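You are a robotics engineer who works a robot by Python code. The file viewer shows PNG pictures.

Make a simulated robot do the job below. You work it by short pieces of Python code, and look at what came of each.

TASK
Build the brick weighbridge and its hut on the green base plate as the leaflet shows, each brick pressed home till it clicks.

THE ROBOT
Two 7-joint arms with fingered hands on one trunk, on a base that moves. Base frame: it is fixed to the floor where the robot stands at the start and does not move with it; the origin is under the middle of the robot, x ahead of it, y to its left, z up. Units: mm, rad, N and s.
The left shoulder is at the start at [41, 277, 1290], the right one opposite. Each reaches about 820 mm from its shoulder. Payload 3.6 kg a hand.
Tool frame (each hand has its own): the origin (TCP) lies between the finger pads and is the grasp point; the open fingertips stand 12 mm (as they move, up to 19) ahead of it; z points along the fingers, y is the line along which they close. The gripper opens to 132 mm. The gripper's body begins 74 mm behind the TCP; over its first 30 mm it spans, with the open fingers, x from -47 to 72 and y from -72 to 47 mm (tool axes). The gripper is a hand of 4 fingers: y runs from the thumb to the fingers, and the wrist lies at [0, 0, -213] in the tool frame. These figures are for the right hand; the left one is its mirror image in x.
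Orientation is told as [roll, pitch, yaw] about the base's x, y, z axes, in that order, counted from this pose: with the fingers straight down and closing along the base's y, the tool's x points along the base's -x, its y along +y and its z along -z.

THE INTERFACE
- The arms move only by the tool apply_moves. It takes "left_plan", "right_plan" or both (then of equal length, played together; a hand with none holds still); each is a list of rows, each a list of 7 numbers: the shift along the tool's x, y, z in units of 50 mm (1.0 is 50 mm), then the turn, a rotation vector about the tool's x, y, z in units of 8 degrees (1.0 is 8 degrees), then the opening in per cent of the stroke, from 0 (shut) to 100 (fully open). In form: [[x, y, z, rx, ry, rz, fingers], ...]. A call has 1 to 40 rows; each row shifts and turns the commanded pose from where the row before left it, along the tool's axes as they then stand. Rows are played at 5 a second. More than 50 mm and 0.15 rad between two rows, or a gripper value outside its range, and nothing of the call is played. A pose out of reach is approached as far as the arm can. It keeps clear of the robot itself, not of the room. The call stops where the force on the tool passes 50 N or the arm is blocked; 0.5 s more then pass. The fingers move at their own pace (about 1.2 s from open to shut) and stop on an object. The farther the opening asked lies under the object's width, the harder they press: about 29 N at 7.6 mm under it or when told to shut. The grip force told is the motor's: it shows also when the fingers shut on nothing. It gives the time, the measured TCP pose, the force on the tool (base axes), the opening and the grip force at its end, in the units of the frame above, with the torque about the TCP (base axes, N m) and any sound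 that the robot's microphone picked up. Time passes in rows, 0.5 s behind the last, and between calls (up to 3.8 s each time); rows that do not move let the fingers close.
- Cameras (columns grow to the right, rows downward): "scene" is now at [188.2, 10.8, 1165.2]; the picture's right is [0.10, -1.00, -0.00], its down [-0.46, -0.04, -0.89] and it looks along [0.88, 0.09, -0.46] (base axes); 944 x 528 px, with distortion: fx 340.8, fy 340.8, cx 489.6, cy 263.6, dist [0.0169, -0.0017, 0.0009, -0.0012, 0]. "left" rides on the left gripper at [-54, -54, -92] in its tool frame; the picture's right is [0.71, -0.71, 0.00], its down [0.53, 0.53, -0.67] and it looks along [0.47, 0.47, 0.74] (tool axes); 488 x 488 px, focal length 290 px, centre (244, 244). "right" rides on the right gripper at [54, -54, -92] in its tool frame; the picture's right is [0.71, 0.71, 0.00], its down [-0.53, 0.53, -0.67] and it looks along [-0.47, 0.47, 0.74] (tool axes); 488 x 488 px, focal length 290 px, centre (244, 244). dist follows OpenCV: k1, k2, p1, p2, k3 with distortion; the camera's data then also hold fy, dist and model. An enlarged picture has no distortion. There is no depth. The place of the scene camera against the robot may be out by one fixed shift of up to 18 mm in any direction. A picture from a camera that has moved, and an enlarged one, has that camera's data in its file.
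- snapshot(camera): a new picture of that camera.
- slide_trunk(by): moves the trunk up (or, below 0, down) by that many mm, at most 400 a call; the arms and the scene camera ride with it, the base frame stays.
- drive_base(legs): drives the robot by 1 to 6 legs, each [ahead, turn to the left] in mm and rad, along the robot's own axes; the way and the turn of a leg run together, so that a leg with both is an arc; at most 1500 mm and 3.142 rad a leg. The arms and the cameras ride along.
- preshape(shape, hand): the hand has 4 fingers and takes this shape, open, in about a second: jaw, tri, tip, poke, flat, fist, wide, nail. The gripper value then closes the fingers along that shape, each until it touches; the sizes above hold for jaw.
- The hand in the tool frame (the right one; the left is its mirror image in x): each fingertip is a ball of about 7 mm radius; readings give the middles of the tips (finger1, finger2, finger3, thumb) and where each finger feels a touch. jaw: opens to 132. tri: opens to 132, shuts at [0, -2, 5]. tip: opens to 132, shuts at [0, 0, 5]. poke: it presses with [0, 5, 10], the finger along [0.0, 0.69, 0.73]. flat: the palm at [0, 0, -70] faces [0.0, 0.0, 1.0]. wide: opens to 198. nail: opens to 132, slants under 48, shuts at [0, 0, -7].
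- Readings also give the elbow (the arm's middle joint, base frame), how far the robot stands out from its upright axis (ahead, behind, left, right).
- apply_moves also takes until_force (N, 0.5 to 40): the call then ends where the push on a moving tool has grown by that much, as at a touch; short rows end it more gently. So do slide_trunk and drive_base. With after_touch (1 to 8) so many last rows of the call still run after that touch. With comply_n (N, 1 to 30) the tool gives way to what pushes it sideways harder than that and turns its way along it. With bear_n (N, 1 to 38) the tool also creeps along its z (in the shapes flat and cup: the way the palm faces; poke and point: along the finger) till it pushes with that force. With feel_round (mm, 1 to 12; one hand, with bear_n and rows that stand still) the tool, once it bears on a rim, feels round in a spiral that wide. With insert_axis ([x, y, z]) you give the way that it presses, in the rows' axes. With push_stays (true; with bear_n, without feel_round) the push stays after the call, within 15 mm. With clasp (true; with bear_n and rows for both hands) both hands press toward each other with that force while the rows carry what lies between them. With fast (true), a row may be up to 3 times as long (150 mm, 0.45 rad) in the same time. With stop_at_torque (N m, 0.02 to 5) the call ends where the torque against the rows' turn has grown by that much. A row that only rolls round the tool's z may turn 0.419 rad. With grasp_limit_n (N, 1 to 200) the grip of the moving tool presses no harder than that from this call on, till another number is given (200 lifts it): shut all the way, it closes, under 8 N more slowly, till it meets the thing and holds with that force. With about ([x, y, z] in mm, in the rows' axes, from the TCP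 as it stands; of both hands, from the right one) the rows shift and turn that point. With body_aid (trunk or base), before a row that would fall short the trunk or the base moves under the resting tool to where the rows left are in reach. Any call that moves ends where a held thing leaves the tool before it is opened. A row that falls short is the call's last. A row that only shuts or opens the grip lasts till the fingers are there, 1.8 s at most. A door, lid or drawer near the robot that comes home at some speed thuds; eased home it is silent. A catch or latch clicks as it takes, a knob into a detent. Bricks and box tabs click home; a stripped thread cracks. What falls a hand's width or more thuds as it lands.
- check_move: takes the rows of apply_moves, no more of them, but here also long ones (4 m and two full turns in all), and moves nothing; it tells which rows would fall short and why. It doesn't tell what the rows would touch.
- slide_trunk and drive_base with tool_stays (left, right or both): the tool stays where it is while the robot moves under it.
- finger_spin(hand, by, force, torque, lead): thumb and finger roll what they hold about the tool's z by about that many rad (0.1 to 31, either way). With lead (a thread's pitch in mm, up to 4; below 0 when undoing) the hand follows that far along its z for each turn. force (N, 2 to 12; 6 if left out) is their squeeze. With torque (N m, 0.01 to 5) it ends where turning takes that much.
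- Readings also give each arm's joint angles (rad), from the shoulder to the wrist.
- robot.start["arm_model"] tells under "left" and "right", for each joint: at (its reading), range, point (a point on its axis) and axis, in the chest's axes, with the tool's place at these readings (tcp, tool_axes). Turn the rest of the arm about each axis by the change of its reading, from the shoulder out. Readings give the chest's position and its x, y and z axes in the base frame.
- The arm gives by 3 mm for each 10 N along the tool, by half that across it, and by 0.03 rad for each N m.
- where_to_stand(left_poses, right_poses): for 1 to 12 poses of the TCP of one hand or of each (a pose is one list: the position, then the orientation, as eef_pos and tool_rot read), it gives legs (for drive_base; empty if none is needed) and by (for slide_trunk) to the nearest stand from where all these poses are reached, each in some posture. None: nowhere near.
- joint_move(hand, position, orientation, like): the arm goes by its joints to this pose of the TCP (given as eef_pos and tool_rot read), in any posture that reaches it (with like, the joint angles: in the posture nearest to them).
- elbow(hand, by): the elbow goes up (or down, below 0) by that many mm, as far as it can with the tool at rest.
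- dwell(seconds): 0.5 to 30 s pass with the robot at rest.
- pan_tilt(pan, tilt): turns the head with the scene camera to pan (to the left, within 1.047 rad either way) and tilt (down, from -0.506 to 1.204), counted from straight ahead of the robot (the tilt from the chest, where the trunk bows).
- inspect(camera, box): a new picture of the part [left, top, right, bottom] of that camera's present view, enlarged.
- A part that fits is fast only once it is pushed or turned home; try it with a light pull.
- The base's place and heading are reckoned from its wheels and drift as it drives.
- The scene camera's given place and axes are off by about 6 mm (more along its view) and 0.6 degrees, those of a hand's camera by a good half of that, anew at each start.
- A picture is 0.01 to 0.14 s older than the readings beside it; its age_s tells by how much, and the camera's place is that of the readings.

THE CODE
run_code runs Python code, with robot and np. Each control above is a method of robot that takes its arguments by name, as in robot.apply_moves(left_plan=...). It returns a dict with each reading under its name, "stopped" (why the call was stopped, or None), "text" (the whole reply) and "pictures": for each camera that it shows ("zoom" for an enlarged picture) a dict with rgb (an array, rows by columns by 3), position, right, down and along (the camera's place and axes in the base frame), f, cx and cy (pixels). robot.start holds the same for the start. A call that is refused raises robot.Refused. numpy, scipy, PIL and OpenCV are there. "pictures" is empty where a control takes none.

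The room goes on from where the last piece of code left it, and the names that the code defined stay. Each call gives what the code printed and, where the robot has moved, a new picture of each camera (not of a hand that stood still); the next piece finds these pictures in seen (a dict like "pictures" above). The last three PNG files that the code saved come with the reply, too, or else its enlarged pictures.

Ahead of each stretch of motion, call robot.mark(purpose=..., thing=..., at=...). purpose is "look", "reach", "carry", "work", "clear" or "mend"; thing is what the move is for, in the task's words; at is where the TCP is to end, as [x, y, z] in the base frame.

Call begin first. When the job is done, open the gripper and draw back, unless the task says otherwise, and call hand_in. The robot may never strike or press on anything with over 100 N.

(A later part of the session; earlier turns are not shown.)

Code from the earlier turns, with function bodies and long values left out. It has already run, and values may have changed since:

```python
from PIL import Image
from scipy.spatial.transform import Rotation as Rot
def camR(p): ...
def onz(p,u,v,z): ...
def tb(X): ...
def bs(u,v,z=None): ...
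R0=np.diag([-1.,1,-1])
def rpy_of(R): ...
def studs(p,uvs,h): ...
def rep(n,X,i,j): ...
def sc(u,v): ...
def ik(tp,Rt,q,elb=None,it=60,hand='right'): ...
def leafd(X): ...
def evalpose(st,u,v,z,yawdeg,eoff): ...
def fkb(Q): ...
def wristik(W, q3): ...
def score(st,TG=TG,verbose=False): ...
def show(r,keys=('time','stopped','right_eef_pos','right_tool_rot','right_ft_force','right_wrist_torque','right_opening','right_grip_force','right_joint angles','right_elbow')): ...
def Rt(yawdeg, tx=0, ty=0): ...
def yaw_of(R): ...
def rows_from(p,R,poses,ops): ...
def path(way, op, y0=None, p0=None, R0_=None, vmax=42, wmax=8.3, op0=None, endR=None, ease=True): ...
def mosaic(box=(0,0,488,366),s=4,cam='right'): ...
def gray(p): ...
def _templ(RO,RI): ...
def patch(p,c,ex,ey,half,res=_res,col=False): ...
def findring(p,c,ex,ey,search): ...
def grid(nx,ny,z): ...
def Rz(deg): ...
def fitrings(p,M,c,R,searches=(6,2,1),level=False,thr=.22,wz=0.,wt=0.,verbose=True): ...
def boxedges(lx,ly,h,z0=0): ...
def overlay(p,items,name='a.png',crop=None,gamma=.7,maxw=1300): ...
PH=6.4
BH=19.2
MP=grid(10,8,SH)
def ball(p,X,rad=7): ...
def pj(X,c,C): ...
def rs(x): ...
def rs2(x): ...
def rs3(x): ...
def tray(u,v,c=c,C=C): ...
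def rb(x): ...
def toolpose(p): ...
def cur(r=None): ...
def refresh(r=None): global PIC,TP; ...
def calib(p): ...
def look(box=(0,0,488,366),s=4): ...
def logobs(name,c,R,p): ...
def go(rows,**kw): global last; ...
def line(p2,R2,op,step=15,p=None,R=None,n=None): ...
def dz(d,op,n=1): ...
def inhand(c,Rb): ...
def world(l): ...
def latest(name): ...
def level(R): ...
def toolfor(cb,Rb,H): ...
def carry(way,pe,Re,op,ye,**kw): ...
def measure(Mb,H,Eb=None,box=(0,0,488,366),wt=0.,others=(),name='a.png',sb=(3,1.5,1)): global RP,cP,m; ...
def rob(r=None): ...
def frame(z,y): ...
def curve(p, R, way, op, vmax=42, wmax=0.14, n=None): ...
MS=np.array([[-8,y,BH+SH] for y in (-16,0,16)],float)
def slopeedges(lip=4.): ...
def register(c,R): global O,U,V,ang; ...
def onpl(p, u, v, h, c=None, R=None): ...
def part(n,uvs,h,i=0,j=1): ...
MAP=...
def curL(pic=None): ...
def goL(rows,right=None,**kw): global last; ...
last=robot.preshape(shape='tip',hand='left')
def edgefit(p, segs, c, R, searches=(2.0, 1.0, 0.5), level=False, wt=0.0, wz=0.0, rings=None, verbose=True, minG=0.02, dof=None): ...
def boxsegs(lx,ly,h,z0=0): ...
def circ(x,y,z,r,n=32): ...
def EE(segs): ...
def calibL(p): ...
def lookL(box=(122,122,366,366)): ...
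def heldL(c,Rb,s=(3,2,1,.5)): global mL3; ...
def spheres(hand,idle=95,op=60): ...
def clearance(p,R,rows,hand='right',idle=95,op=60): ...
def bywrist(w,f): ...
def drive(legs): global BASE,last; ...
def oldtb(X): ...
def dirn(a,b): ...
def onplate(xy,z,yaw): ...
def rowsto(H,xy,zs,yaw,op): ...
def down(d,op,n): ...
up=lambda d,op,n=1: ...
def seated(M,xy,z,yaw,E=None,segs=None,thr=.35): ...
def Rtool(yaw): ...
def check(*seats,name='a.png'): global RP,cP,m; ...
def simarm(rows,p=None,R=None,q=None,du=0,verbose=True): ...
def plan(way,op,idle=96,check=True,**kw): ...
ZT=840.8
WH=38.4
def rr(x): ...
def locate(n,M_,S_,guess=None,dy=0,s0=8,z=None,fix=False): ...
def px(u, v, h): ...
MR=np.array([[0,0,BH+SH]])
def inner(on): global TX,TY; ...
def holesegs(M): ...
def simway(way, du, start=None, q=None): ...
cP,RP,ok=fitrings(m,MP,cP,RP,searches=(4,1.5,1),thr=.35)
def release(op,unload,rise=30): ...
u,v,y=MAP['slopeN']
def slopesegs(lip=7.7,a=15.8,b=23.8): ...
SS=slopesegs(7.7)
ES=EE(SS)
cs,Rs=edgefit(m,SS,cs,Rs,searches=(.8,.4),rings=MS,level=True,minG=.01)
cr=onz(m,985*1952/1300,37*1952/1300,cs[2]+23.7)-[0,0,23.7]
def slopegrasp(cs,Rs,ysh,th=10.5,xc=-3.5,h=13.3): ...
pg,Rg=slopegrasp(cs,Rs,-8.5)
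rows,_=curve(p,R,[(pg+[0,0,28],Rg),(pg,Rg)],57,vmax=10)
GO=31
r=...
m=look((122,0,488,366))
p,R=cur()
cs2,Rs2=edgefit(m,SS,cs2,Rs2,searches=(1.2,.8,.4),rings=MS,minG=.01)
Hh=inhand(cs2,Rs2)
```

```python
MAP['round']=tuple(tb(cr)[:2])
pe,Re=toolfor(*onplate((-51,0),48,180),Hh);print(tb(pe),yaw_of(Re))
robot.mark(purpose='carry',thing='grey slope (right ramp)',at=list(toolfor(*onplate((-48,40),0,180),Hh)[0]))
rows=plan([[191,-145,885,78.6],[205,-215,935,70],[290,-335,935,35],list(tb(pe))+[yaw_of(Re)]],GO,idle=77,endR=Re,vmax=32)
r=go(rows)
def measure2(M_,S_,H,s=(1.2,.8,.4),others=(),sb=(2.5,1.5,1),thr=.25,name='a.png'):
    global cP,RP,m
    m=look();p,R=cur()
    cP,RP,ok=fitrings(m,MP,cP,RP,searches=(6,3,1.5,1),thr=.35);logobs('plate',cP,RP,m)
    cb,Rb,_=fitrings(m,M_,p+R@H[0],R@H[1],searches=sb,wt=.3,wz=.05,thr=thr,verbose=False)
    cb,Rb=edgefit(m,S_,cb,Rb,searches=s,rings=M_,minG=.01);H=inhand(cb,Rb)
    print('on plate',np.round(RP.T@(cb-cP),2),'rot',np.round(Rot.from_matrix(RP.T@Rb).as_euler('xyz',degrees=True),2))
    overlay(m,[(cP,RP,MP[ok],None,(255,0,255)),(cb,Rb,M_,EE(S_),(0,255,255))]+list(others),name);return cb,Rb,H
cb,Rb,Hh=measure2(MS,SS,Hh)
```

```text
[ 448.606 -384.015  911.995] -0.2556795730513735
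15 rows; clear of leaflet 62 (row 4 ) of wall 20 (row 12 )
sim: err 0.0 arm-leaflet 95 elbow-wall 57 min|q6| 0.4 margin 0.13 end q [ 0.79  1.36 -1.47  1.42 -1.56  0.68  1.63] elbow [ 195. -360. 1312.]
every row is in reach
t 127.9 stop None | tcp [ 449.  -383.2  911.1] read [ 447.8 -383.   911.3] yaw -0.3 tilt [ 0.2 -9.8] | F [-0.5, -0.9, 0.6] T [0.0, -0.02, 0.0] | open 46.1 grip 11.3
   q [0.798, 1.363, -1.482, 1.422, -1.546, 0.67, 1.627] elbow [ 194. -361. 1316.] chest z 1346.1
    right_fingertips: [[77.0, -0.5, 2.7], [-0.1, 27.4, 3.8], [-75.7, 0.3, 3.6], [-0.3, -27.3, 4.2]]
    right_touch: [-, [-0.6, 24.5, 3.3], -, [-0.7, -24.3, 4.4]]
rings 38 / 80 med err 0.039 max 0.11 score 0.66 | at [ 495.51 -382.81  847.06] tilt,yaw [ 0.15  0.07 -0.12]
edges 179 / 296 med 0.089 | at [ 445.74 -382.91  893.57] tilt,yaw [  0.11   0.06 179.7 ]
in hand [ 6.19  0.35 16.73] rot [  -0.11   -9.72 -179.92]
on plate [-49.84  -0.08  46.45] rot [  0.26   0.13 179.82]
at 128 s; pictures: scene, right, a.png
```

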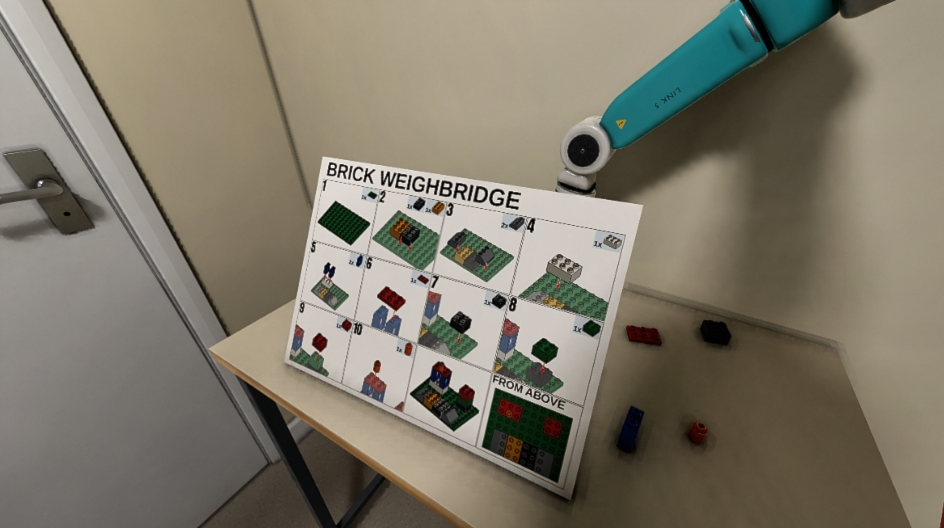

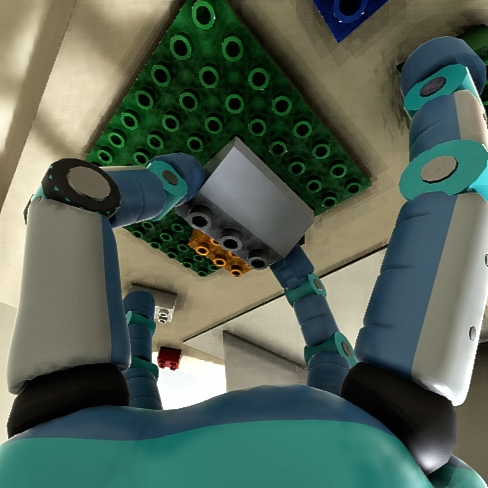

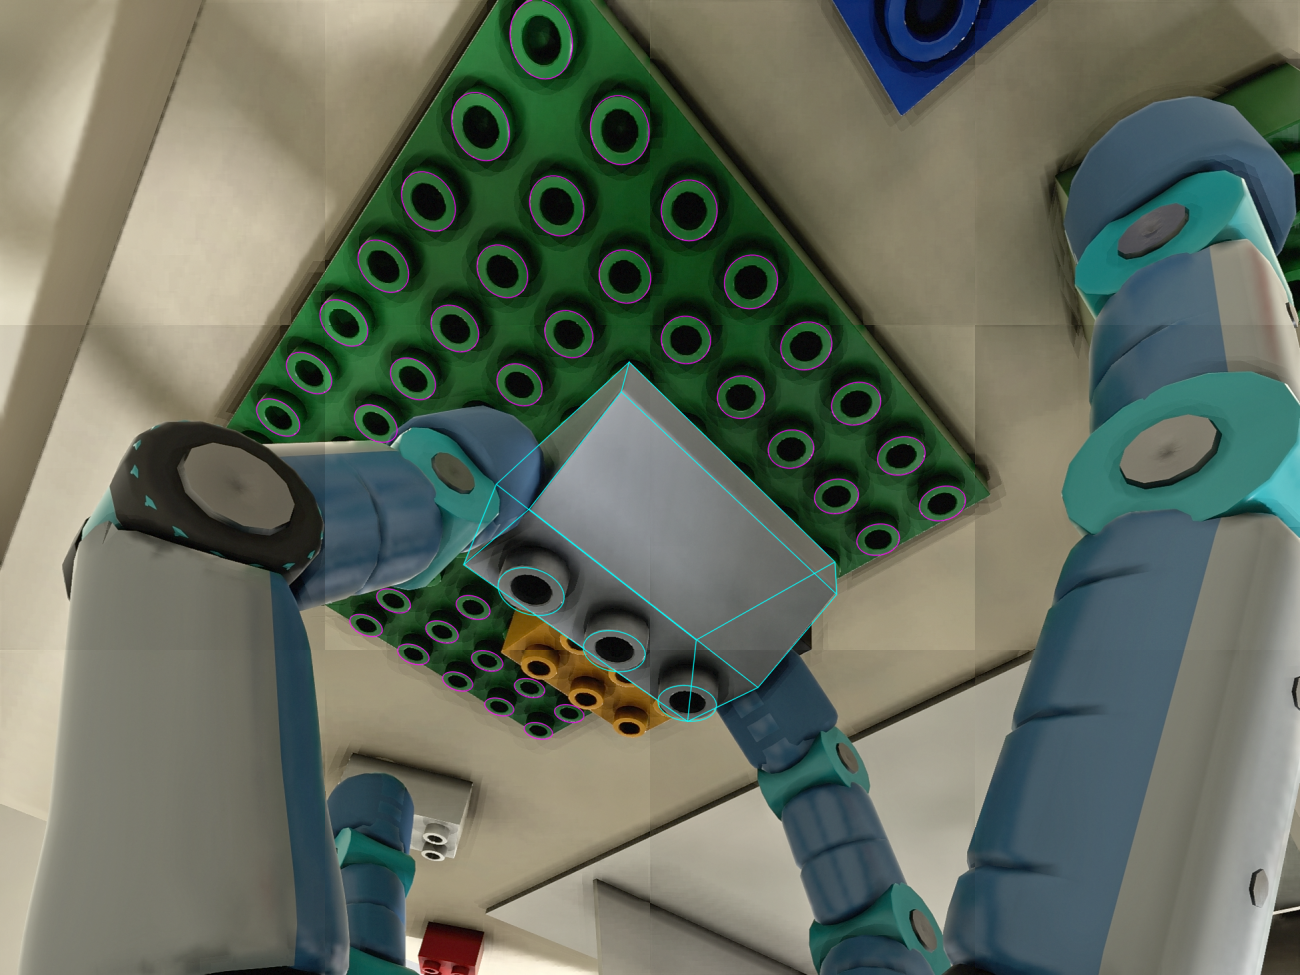

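```python
p,R=cur();tip=p+R@np.array(last['right_fingertips'][0]);print('idle tip',tb(tip),'window corner',tb(onz(m,901*1952/1300,113*1952/1300,cP[2]-PH+WH)))
pts=[(-51,0,36),(-51,0,25),(-51,0,15),(-51,1,9),(-51,6,7.5),(-51,13,7.5),(-51,20,7.5),(-51,27,7.5),(-50.6,34,7.5),(-50.2,40,7.5)]
rows=rows_from(p,R,[toolfor(*onplate(w[:2],w[2],180),Hh) for w in pts],[GO]*len(pts))
r=go(rows,until_force=4)
cb,Rb,Hh=measure2(MS,SS,Hh)
```

```text
idle tip [ 373.572 -383.282  895.377] window corner [ 388.903 -402.296  879.056]
t 131.3 stop None | tcp [ 447.8 -345.   871.6] read [ 447.3 -344.2  872.5] yaw -0.4 tilt [-0.1 -9.7] | F [0.4, 0.1, 0.3] T [-0.01, -0.01, -0.04] | open 46.1 grip 12.1
   q [0.789, 1.269, -1.552, 1.435, -1.684, 0.599, 1.805] elbow [ 209. -352. 1291.] chest z 1348.6
    right_fingertips: [[77.0, -0.5, 2.7], [-0.1, 27.4, 3.8], [-75.7, 0.3, 3.6], [-0.3, -27.3, 4.2]]
    right_touch: [-, [-0.6, 23.9, 4.3], -, [0.4, -22.8, 4.8]]
rings 24 / 80 med err 0.078 max 0.32 score 0.63 | at [ 495.09 -384.42  846.89] tilt,yaw [ 0.04 -0.02 -0.07]
edges 147 / 296 med 0.113 | at [ 444.79 -344.42  853.78] tilt,yaw [ -0.75   0.74 179.85]
in hand [ 5.96  0.52 17.06] rot [  -0.65   -8.92 -179.78]
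on plate [-50.35  39.95   6.88] rot [ -0.71   0.73 179.91]
at 131 s; pictures: scene, right, a.png
```

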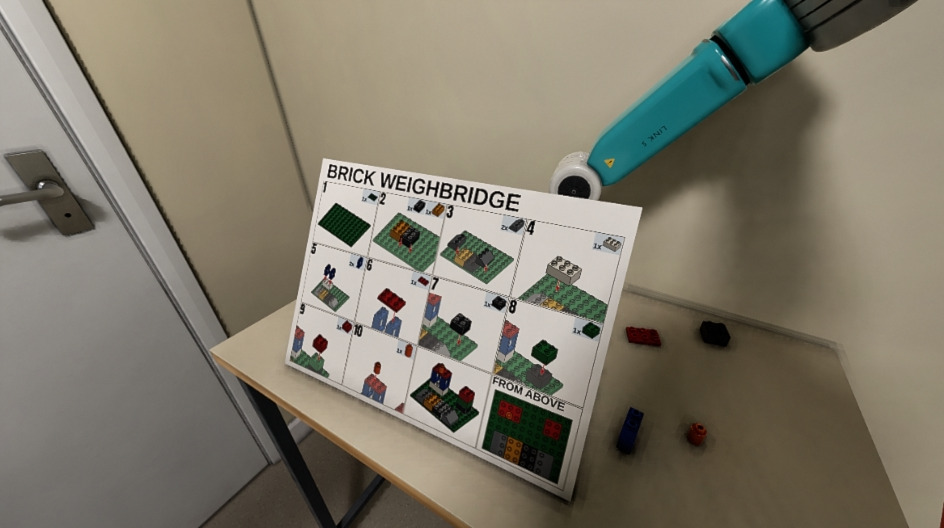

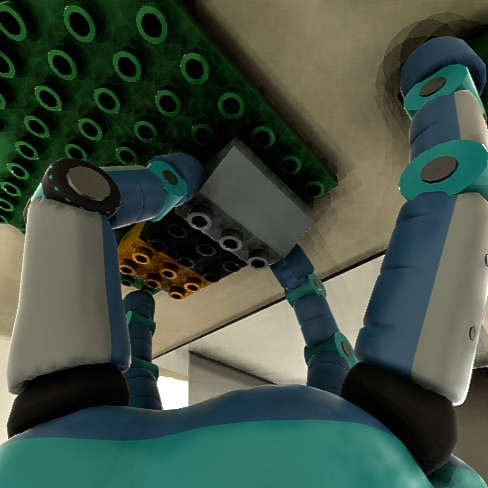

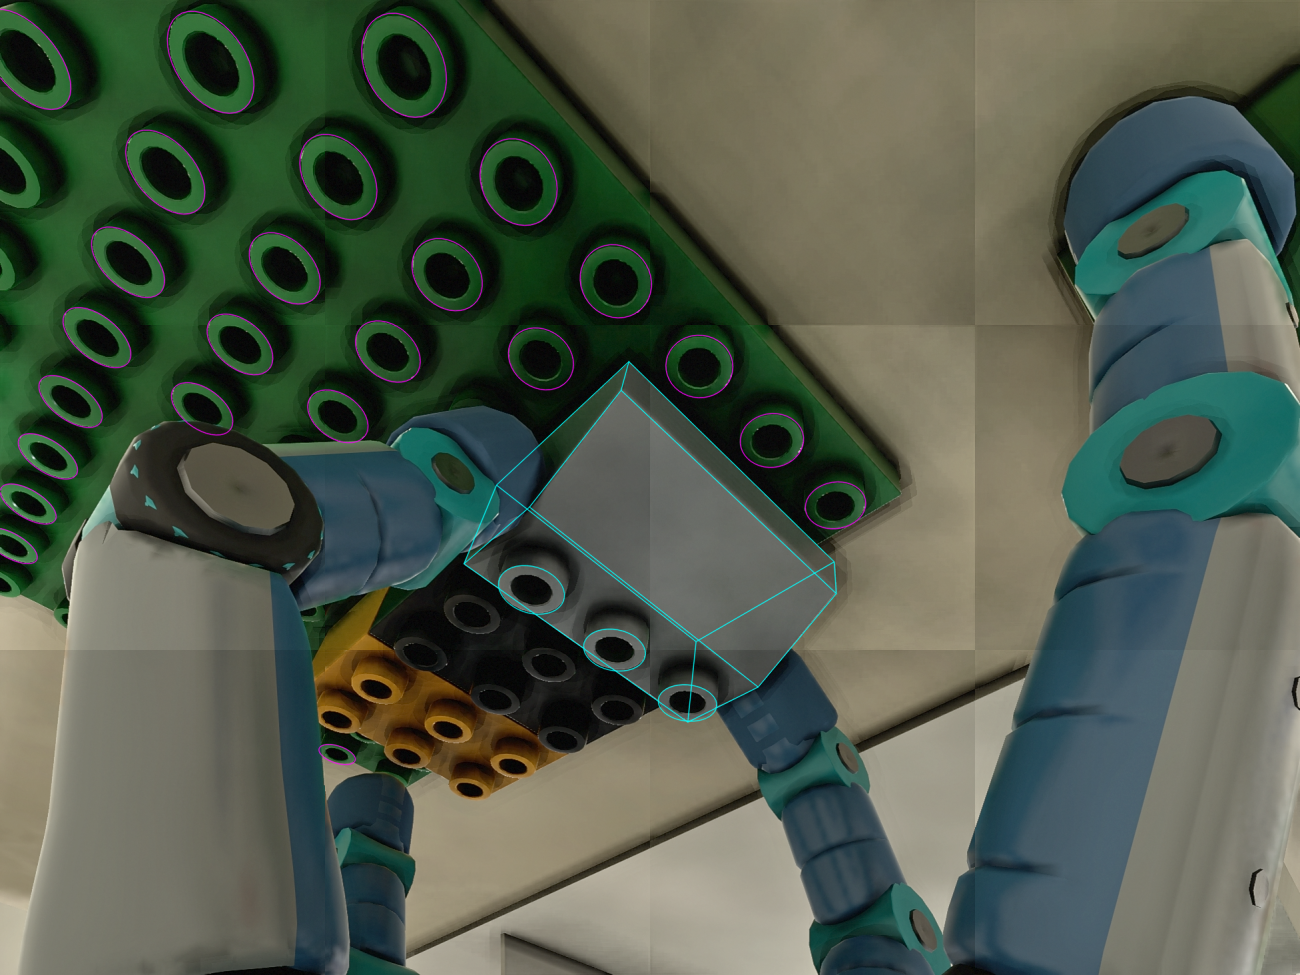

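```python
def Hmake(t,e): return np.array(t,float),R0@Rot.from_euler('xyz',e,degrees=True).as_matrix()
Hh=Hmake([6.03,.48,16.9],[-.4,-9.45,-179.85])
robot.mark(purpose='work',thing='grey slope (right ramp), pressed home',at=list(toolfor(*onplate((-48,40),0,180),Hh)[0]))
r=go(rowsto(Hh,(-48,40),[6.8,6.2,5,4,3,2,1,0],180,GO),until_force=4)
cb,Rb,Hh=measure2(MS,SS,Hh)
```

```text
t 133.7 stop stopped in row 8 (right hand): the force on the tool changed by as much as was asked; the commanded pose now lies on the row's line, as far along as the tool got | tcp [ 451.1 -342.7  868.5] read [ 449.4 -343.6  867.2] yaw 0.0 tilt [ 0.3 -9.5] | F [0.3, 0.0, 2.7] T [0.0, 0.01, 0.0] | open 46.0 grip 12.3
   q [0.787, 1.25, -1.552, 1.414, -1.689, 0.602, 1.801] elbow [ 215. -350. 1287.] chest z 1348.6
    right_fingertips: [[77.0, -0.5, 2.7], [-0.1, 27.4, 3.8], [-75.7, 0.3, 3.6], [-0.3, -27.3, 4.2]]
    right_touch: [-, [-0.3, 23.9, 3.4], -, [0.0, -24.3, 3.7]]
    stopped in row 8 (right hand): the force on the tool changed by as much as was asked; the commanded pose now lies on the row's line, as far along as the tool got
rings 23 / 80 med err 0.067 max 0.33 score 0.64 | at [ 495.33 -382.52  848.27] tilt,yaw [ 0.03 -0.04  0.13]
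edges 150 / 296 med 0.122 | at [ 448.02 -342.19  851.15] tilt,yaw [  -0.36    0.02 -179.75]
in hand [ 5.96  0.63 16.64] rot [  -0.7    -9.52 -179.71]
on plate [-47.22  40.44   2.9 ] rot [  -0.33   -0.02 -179.88]
at 134 s; pictures: scene, right, a.png
```

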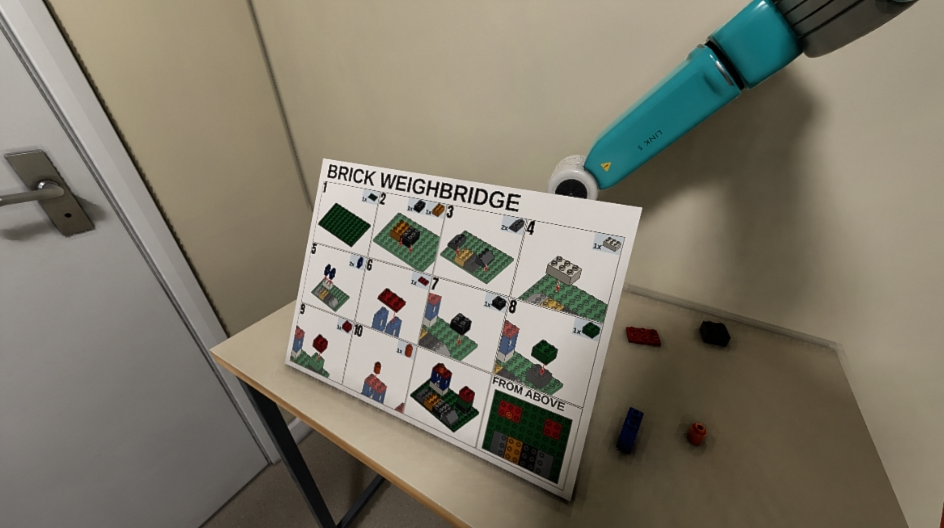

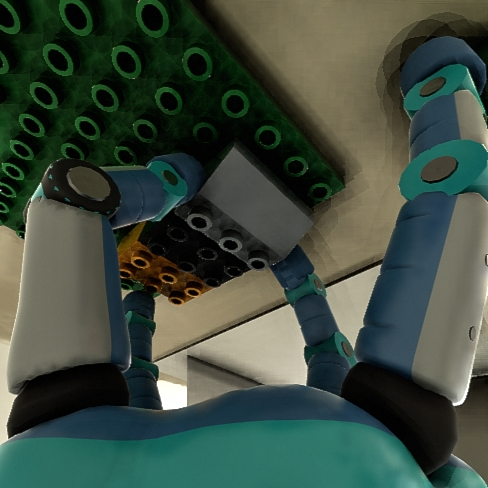

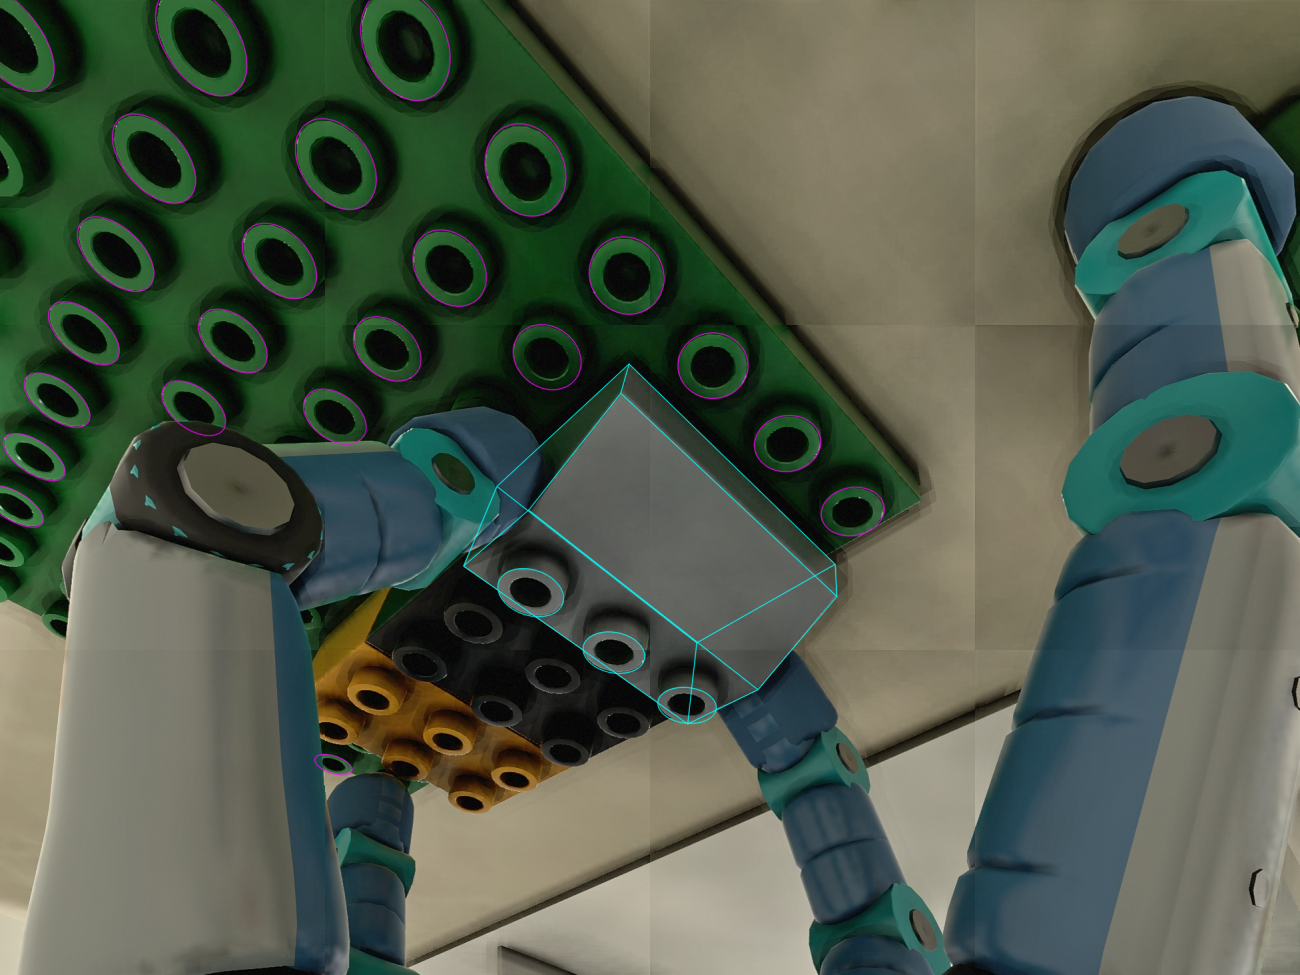

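```python
GO=27
r=go(down(15,GO,12),until_force=27,grasp_limit_n=22)
cb,Rb,Hh=measure2(MS,SS,Hh,sb=(4,1.5,1))
```

```text
t 136.6 stop None | tcp [ 450.4 -343.7  862.8] read [ 450.2 -344.   862.4] yaw -0.1 tilt [ 0.5 -9.9] | F [-2.9, -0.7, 22.9] T [-0.01, 0.0, 0.03] | open 46.0 grip 22.0
   q [0.775, 1.232, -1.546, 1.388, -1.688, 0.588, 1.791] elbow [ 217. -348. 1284.] chest z 1349.2
    right_fingertips: [[77.0, -0.5, 2.7], [-0.1, 27.4, 3.8], [-77.1, 0.0, 2.9], [-0.6, -26.8, 2.9]]
    right_touch: [[78.0, 0.3, 9.2], [0.1, 24.6, 4.0], [-71.9, 0.4, 4.5], [-0.4, -23.3, 4.0]]
rings 20 / 80 med err 0.055 max 0.32 score 0.64 | at [ 494.22 -382.97  847.58] tilt,yaw [ 0.07 -0.04  0.13]
edges 144 / 296 med 0.142 | at [ 446.93 -342.5   847.46] tilt,yaw [  -0.64   -0.53 -179.65]
in hand [ 6.11  1.29 14.48] rot [  -1.17  -10.47 -179.5 ]
on plate [-47.21  40.58  -0.14] rot [  -0.56   -0.57 -179.78]
at 137 s; pictures: scene, right, left, a.png
```

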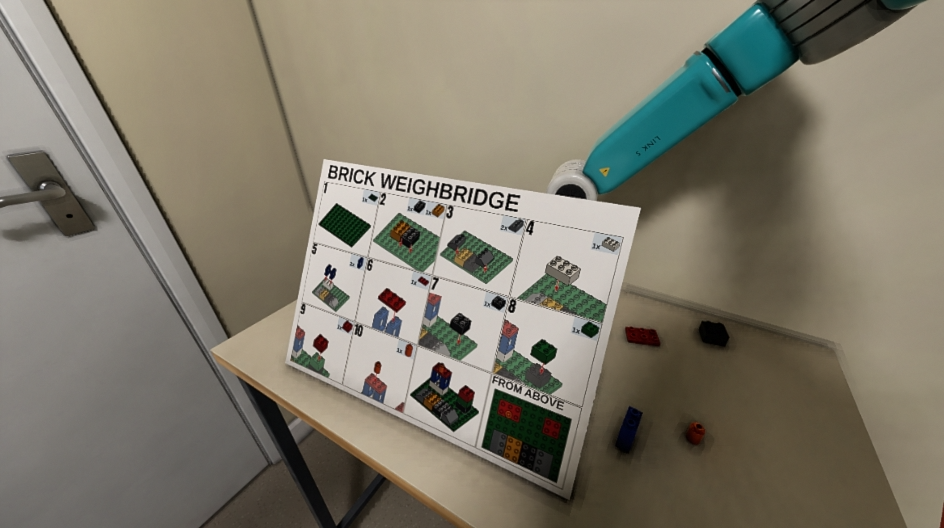

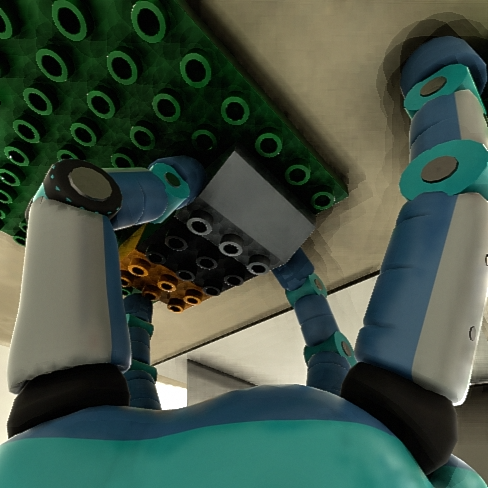

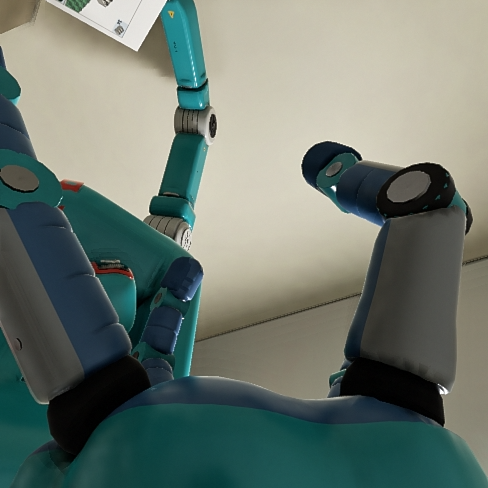

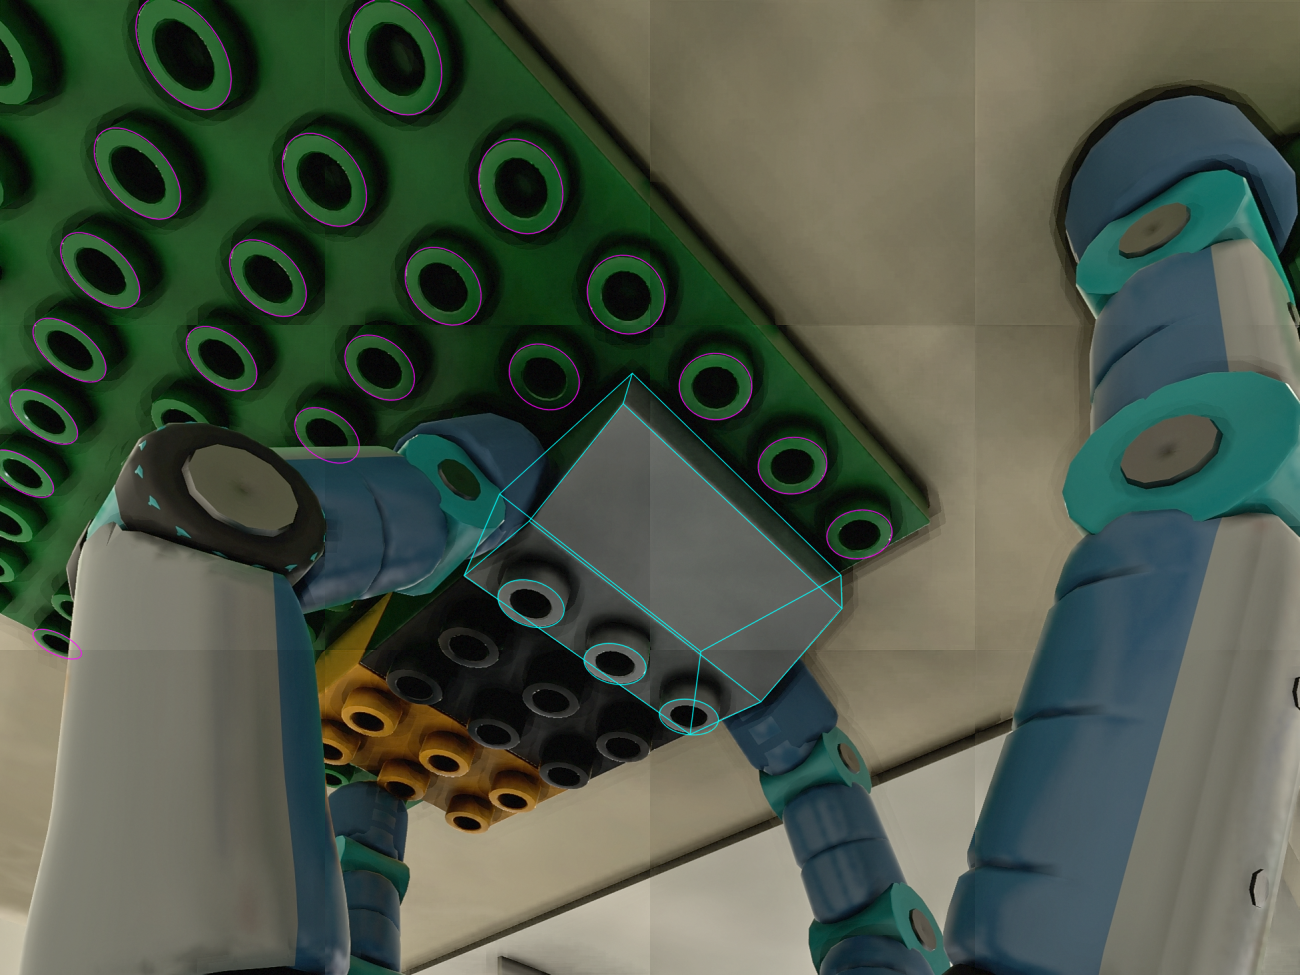

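```python
r=go(down(5,GO,5),until_force=12)
cb,Rb,Hh=measure2(MS,SS,Hh,sb=(4,1.5,1))
```

```text
t 137.8 stop None | tcp [ 450.5 -343.1  862.6] read [ 451.6 -344.4  860.9] yaw -0.2 tilt [ 0.6 -9.8] | F [-3.7, -0.8, 30.1] T [-0.19, 0.19, -0.04] | open 46.3 grip 22.0
   q [0.777, 1.227, -1.546, 1.377, -1.686, 0.593, 1.787] elbow [ 216. -347. 1281.] chest z 1349.2
    right_fingertips: [[77.5, 0.0, 2.4], [-0.1, 27.4, 3.8], [-78.2, 0.0, 3.4], [0.8, -26.2, 4.1]]
    right_touch: [[81.7, 1.5, 8.1], [-0.3, 24.2, 3.6], [-72.3, 0.0, 5.0], [0.5, -23.8, 4.7]]
rings 19 / 80 med err 0.051 max 0.26 score 0.65 | at [ 494.07 -382.19  848.  ] tilt,yaw [ 0.15 -0.11  0.13]
edges 145 / 296 med 0.139 | at [ 446.75 -341.76  847.83] tilt,yaw [  -0.64   -0.31 -179.71]
in hand [ 6.22  1.45 13.89] rot [  -1.29  -10.08 -179.44]
on plate [-47.23  40.54  -0.18] rot [  -0.48   -0.42 -179.84]
at 138 s; pictures: scene, left, a.png
```

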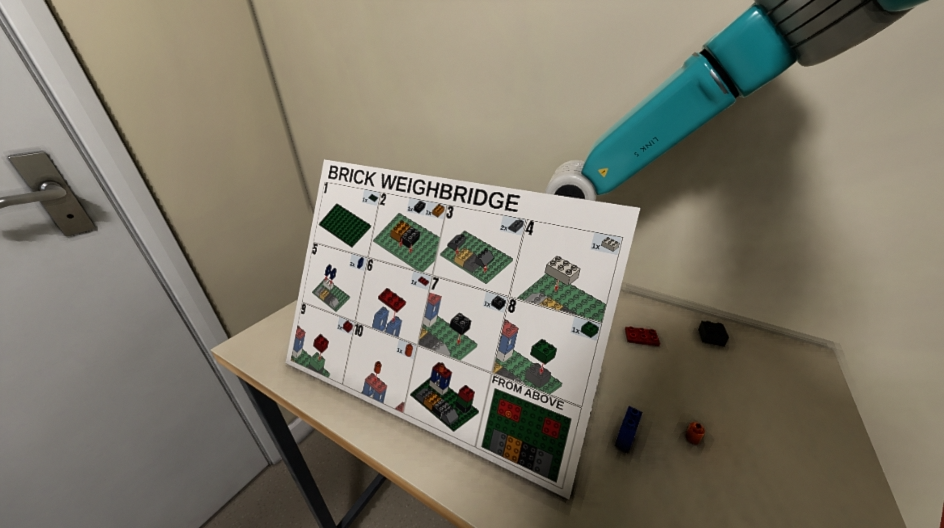

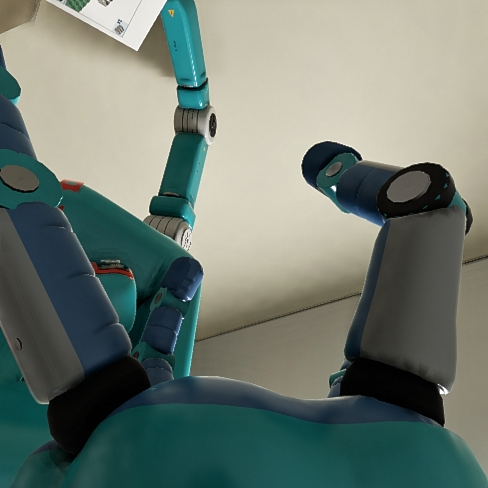

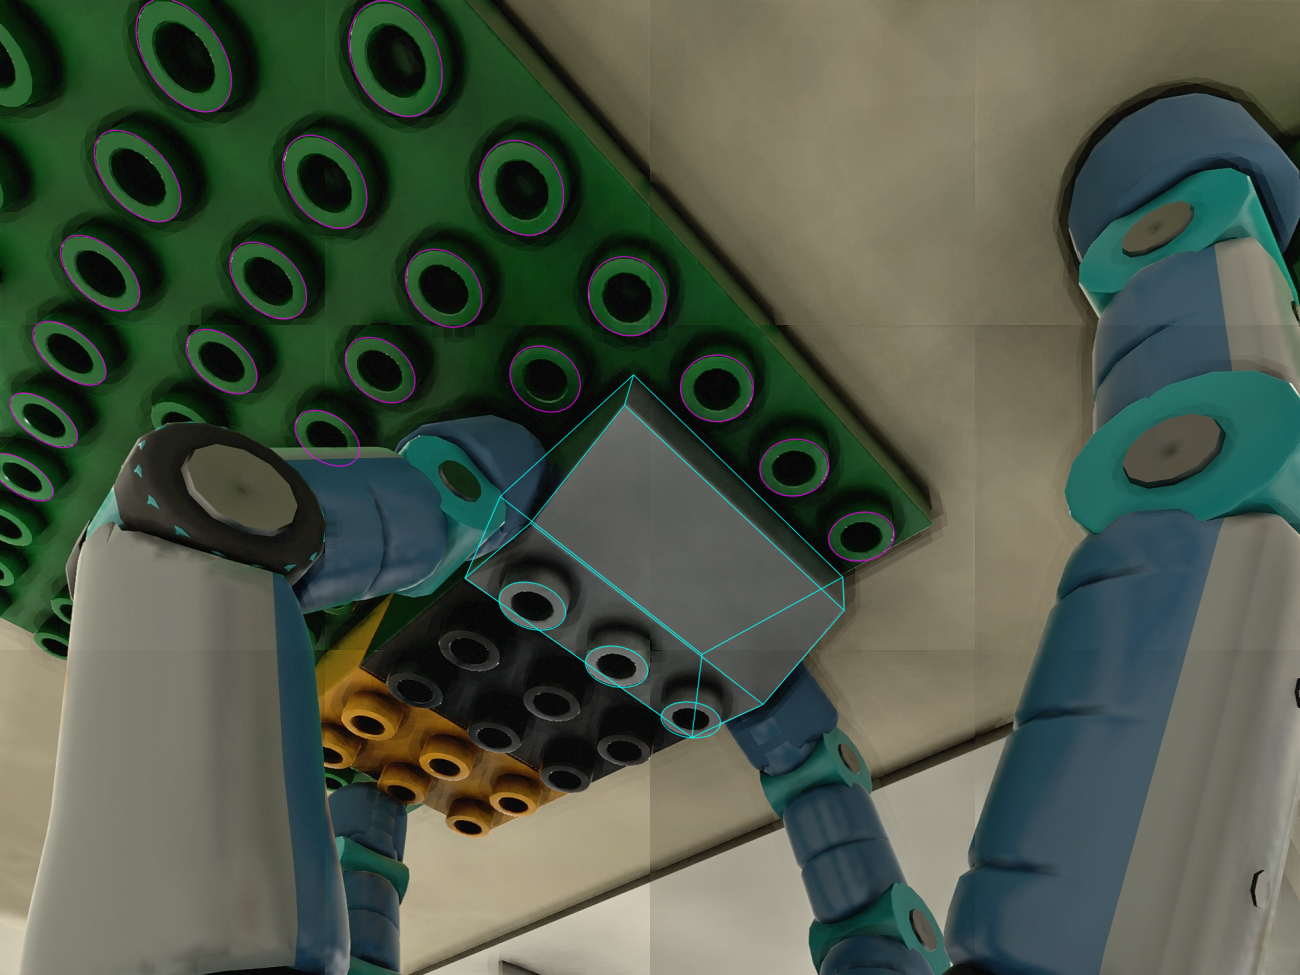

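```python
r=go(up(12,GO)+[[0,0,0,0,0,0,44]]+up(6,44)+up(17,44,2))
def toppress(xy,top,yaw,F=30,op=2,depth=20):
    # top: height of the studs' top over the plate
    p,R=cur();pt=cP+RP@[xy[0],xy[1],top+15.5]
    rows=line(pt,Rtool(yaw),op,n=2)+[[0,0,0,0,0,0,op]]*2+[[0,0,1.6/50,0,0,0,op]]*int(depth/1.6)
    return go(rows,until_force=F,grasp_limit_n=12)
p,R=cur();print(RP.T@(p-cP))
r=toppress((-41.5,40),23.7,0)
```

```text
t 140.0 stop None | tcp [ 449.9 -343.2  882. ] read [ 449.  -344.6  881.1] yaw 0.0 tilt [ 0.3 -9.5] | F [1.0, -0.4, 0.2] T [0.02, -0.01, 0.05] | open 56.2 grip 0.1
   q [0.798, 1.288, -1.538, 1.463, -1.702, 0.627, 1.817] elbow [ 209. -355. 1298.] chest z 1349.2
    right_fingertips: [[91.3, 0.0, -5.3], [0.6, 35.1, 4.8], [-92.3, 0.3, -5.7], [0.1, -34.8, 4.5]]
[-44.043  39.155  33.955]
t 143.7 stop None | tcp [ 454.4 -344.   879. ] read [ 452.8 -344.8  879. ] yaw -0.1 tilt [ 0.  -0.4] | F [-4.3, -2.5, 23.2] T [0.01, 0.01, 0.02] | open 5.3 grip 10.4
   q [0.846, 1.189, -1.532, 1.304, -1.562, 0.829, 1.688] elbow [ 237. -342. 1285.] chest z 1350.0
    right_fingertips: [[84.0, 0.2, -0.1], [-0.4, 6.9, 3.2], [-77.1, 0.4, 4.3], [-0.1, -2.8, 3.0]]
    right_touch: [-, [0.2, 4.4, 8.9], -, [-0.6, -3.0, 8.9]]
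at 144 s; pictures: scene, right, left
```

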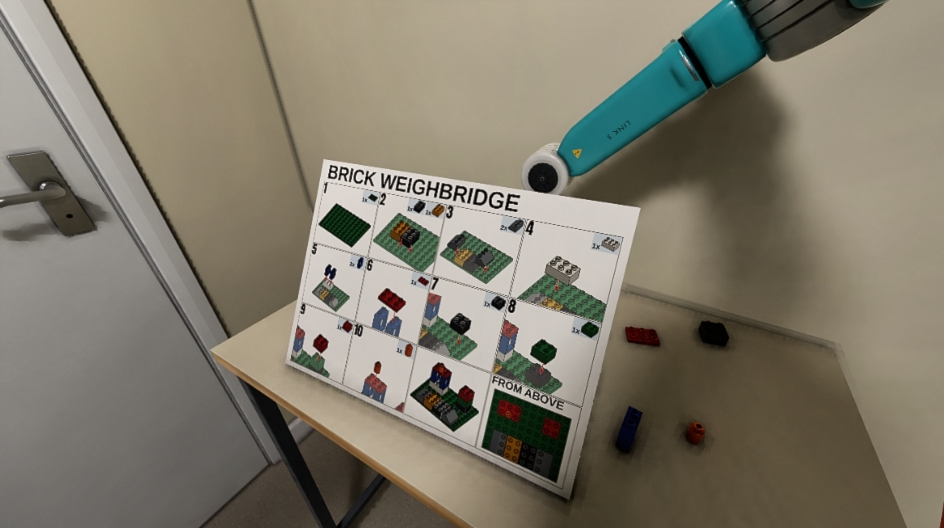

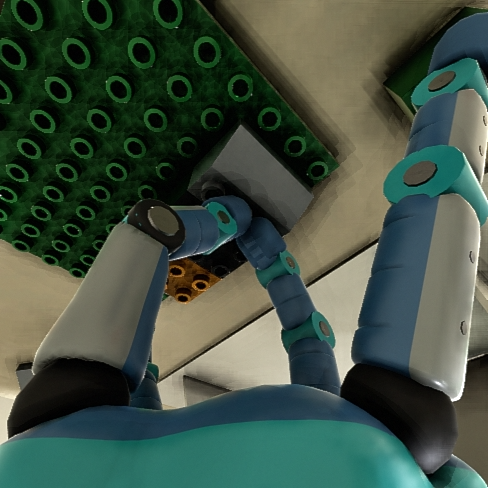

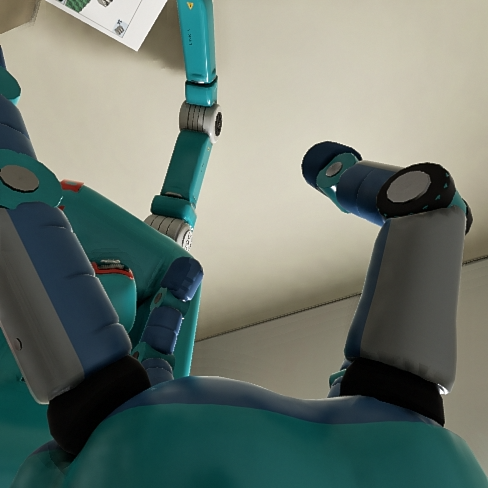

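```python
def remeasure(M_,S_,xy,z,yaw,name='a.png',s=(1.5,.8,.4),more=()):
    global m,cP,RP
    m=look();cP,RP,ok=fitrings(m,MP,cP,RP,searches=(4,1.5,1),thr=.35)
    c,R=onplate(xy,z,yaw);c0,R0_=c,R
    c,R=edgefit(m,S_,c,R,searches=s,rings=M_,minG=.01,verbose=False)
    print('  off',np.round(RP.T@(c-c0),2),'rot',np.round(Rot.from_matrix(R0_.T@R).as_euler('xyz',degrees=True),2),' tcp',np.round(RP.T@(cur()[0]-cP),1))
    overlay(m,[(c0,R0_,M_,EE(S_),(255,0,0))]+list(more),name,crop='auto');im=Image.open(name);im.resize((im.width*2,im.height*2),Image.LANCZOS).save(name)
remeasure(MS,SS,(-48,40),0,180)
```

```text
rings 40 / 80 med err 0.045 max 0.2 score 0.65 | at [ 494.87 -382.58  847.18] tilt,yaw [ 0.17 -0.04  0.53]
  off [ 0.32  0.4  -0.1 ] rot [-0.03 -1.65  0.1 ]  tcp [-40.1  39.   31.7]
at 144 s; pictures: a.png
```

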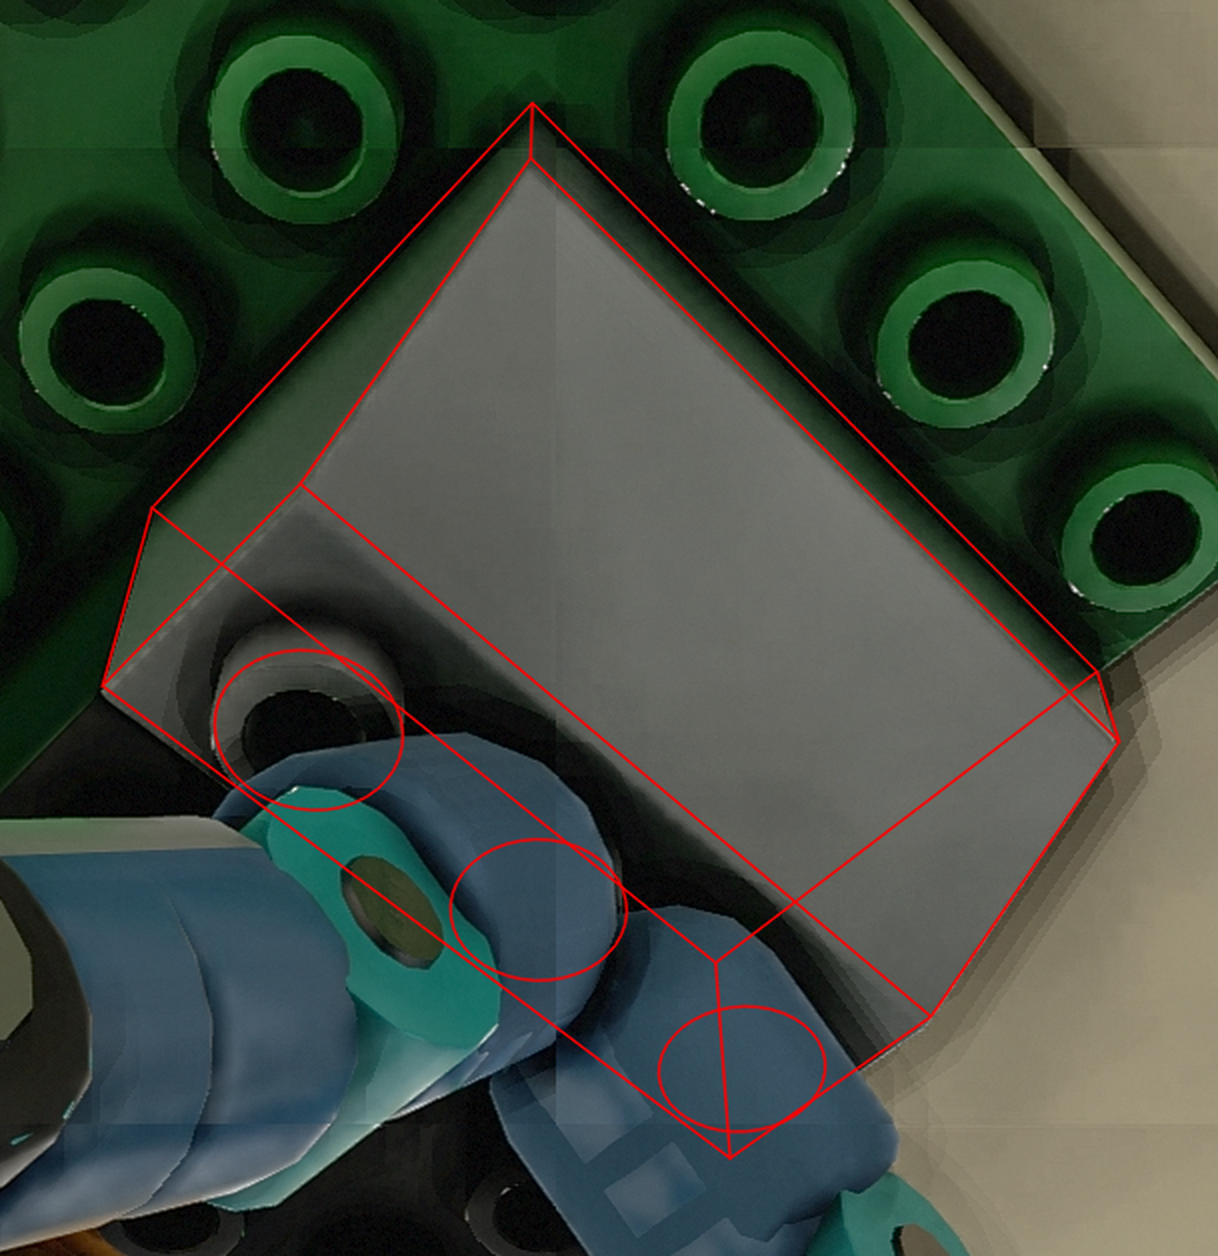

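```python
r=go([[0,0,1.3/50,0,0,0,2]]*7,until_force=13)
remeasure(MS,SS,(-48,40),0,180)
```

```text
t 145.4 stop stopped in row 6 (right hand): the force on the tool changed by as much as was asked; the commanded pose now lies on the row's line, as far along as the tool got | tcp [ 455.1 -346.3  879.1] read [ 454.6 -346.1  879.1] yaw -0.2 tilt [ 0.4 -0.7] | F [-1.3, -0.2, 7.5] T [0.02, 0.0, 0.01] | open 5.0 grip 11.9
   q [0.848, 1.192, -1.532, 1.307, -1.571, 0.826, 1.695] elbow [ 238. -342. 1284.] chest z 1350.2
    right_fingertips: [[84.0, 0.2, -0.1], [-0.4, 6.9, 3.2], [-76.1, 0.2, 4.3], [-0.1, -2.8, 3.0]]
    right_touch: [-, [-0.1, 4.7, 8.8], -, [0.0, -3.2, 8.8]]
    stopped in row 6 (right hand): the force on the tool changed by as much as was asked; the commanded pose now lies on the row's line, as far along as the tool got
rings 40 / 80 med err 0.038 max 0.19 score 0.65 | at [ 495.67 -385.22  846.96] tilt,yaw [ 0.09 -0.01  0.53]
  off [ 0.38  0.47 -0.22] rot [-0.4  -1.49  0.19]  tcp [-40.2  39.4  32.1]
at 145 s; pictures: scene, left, a.png
```

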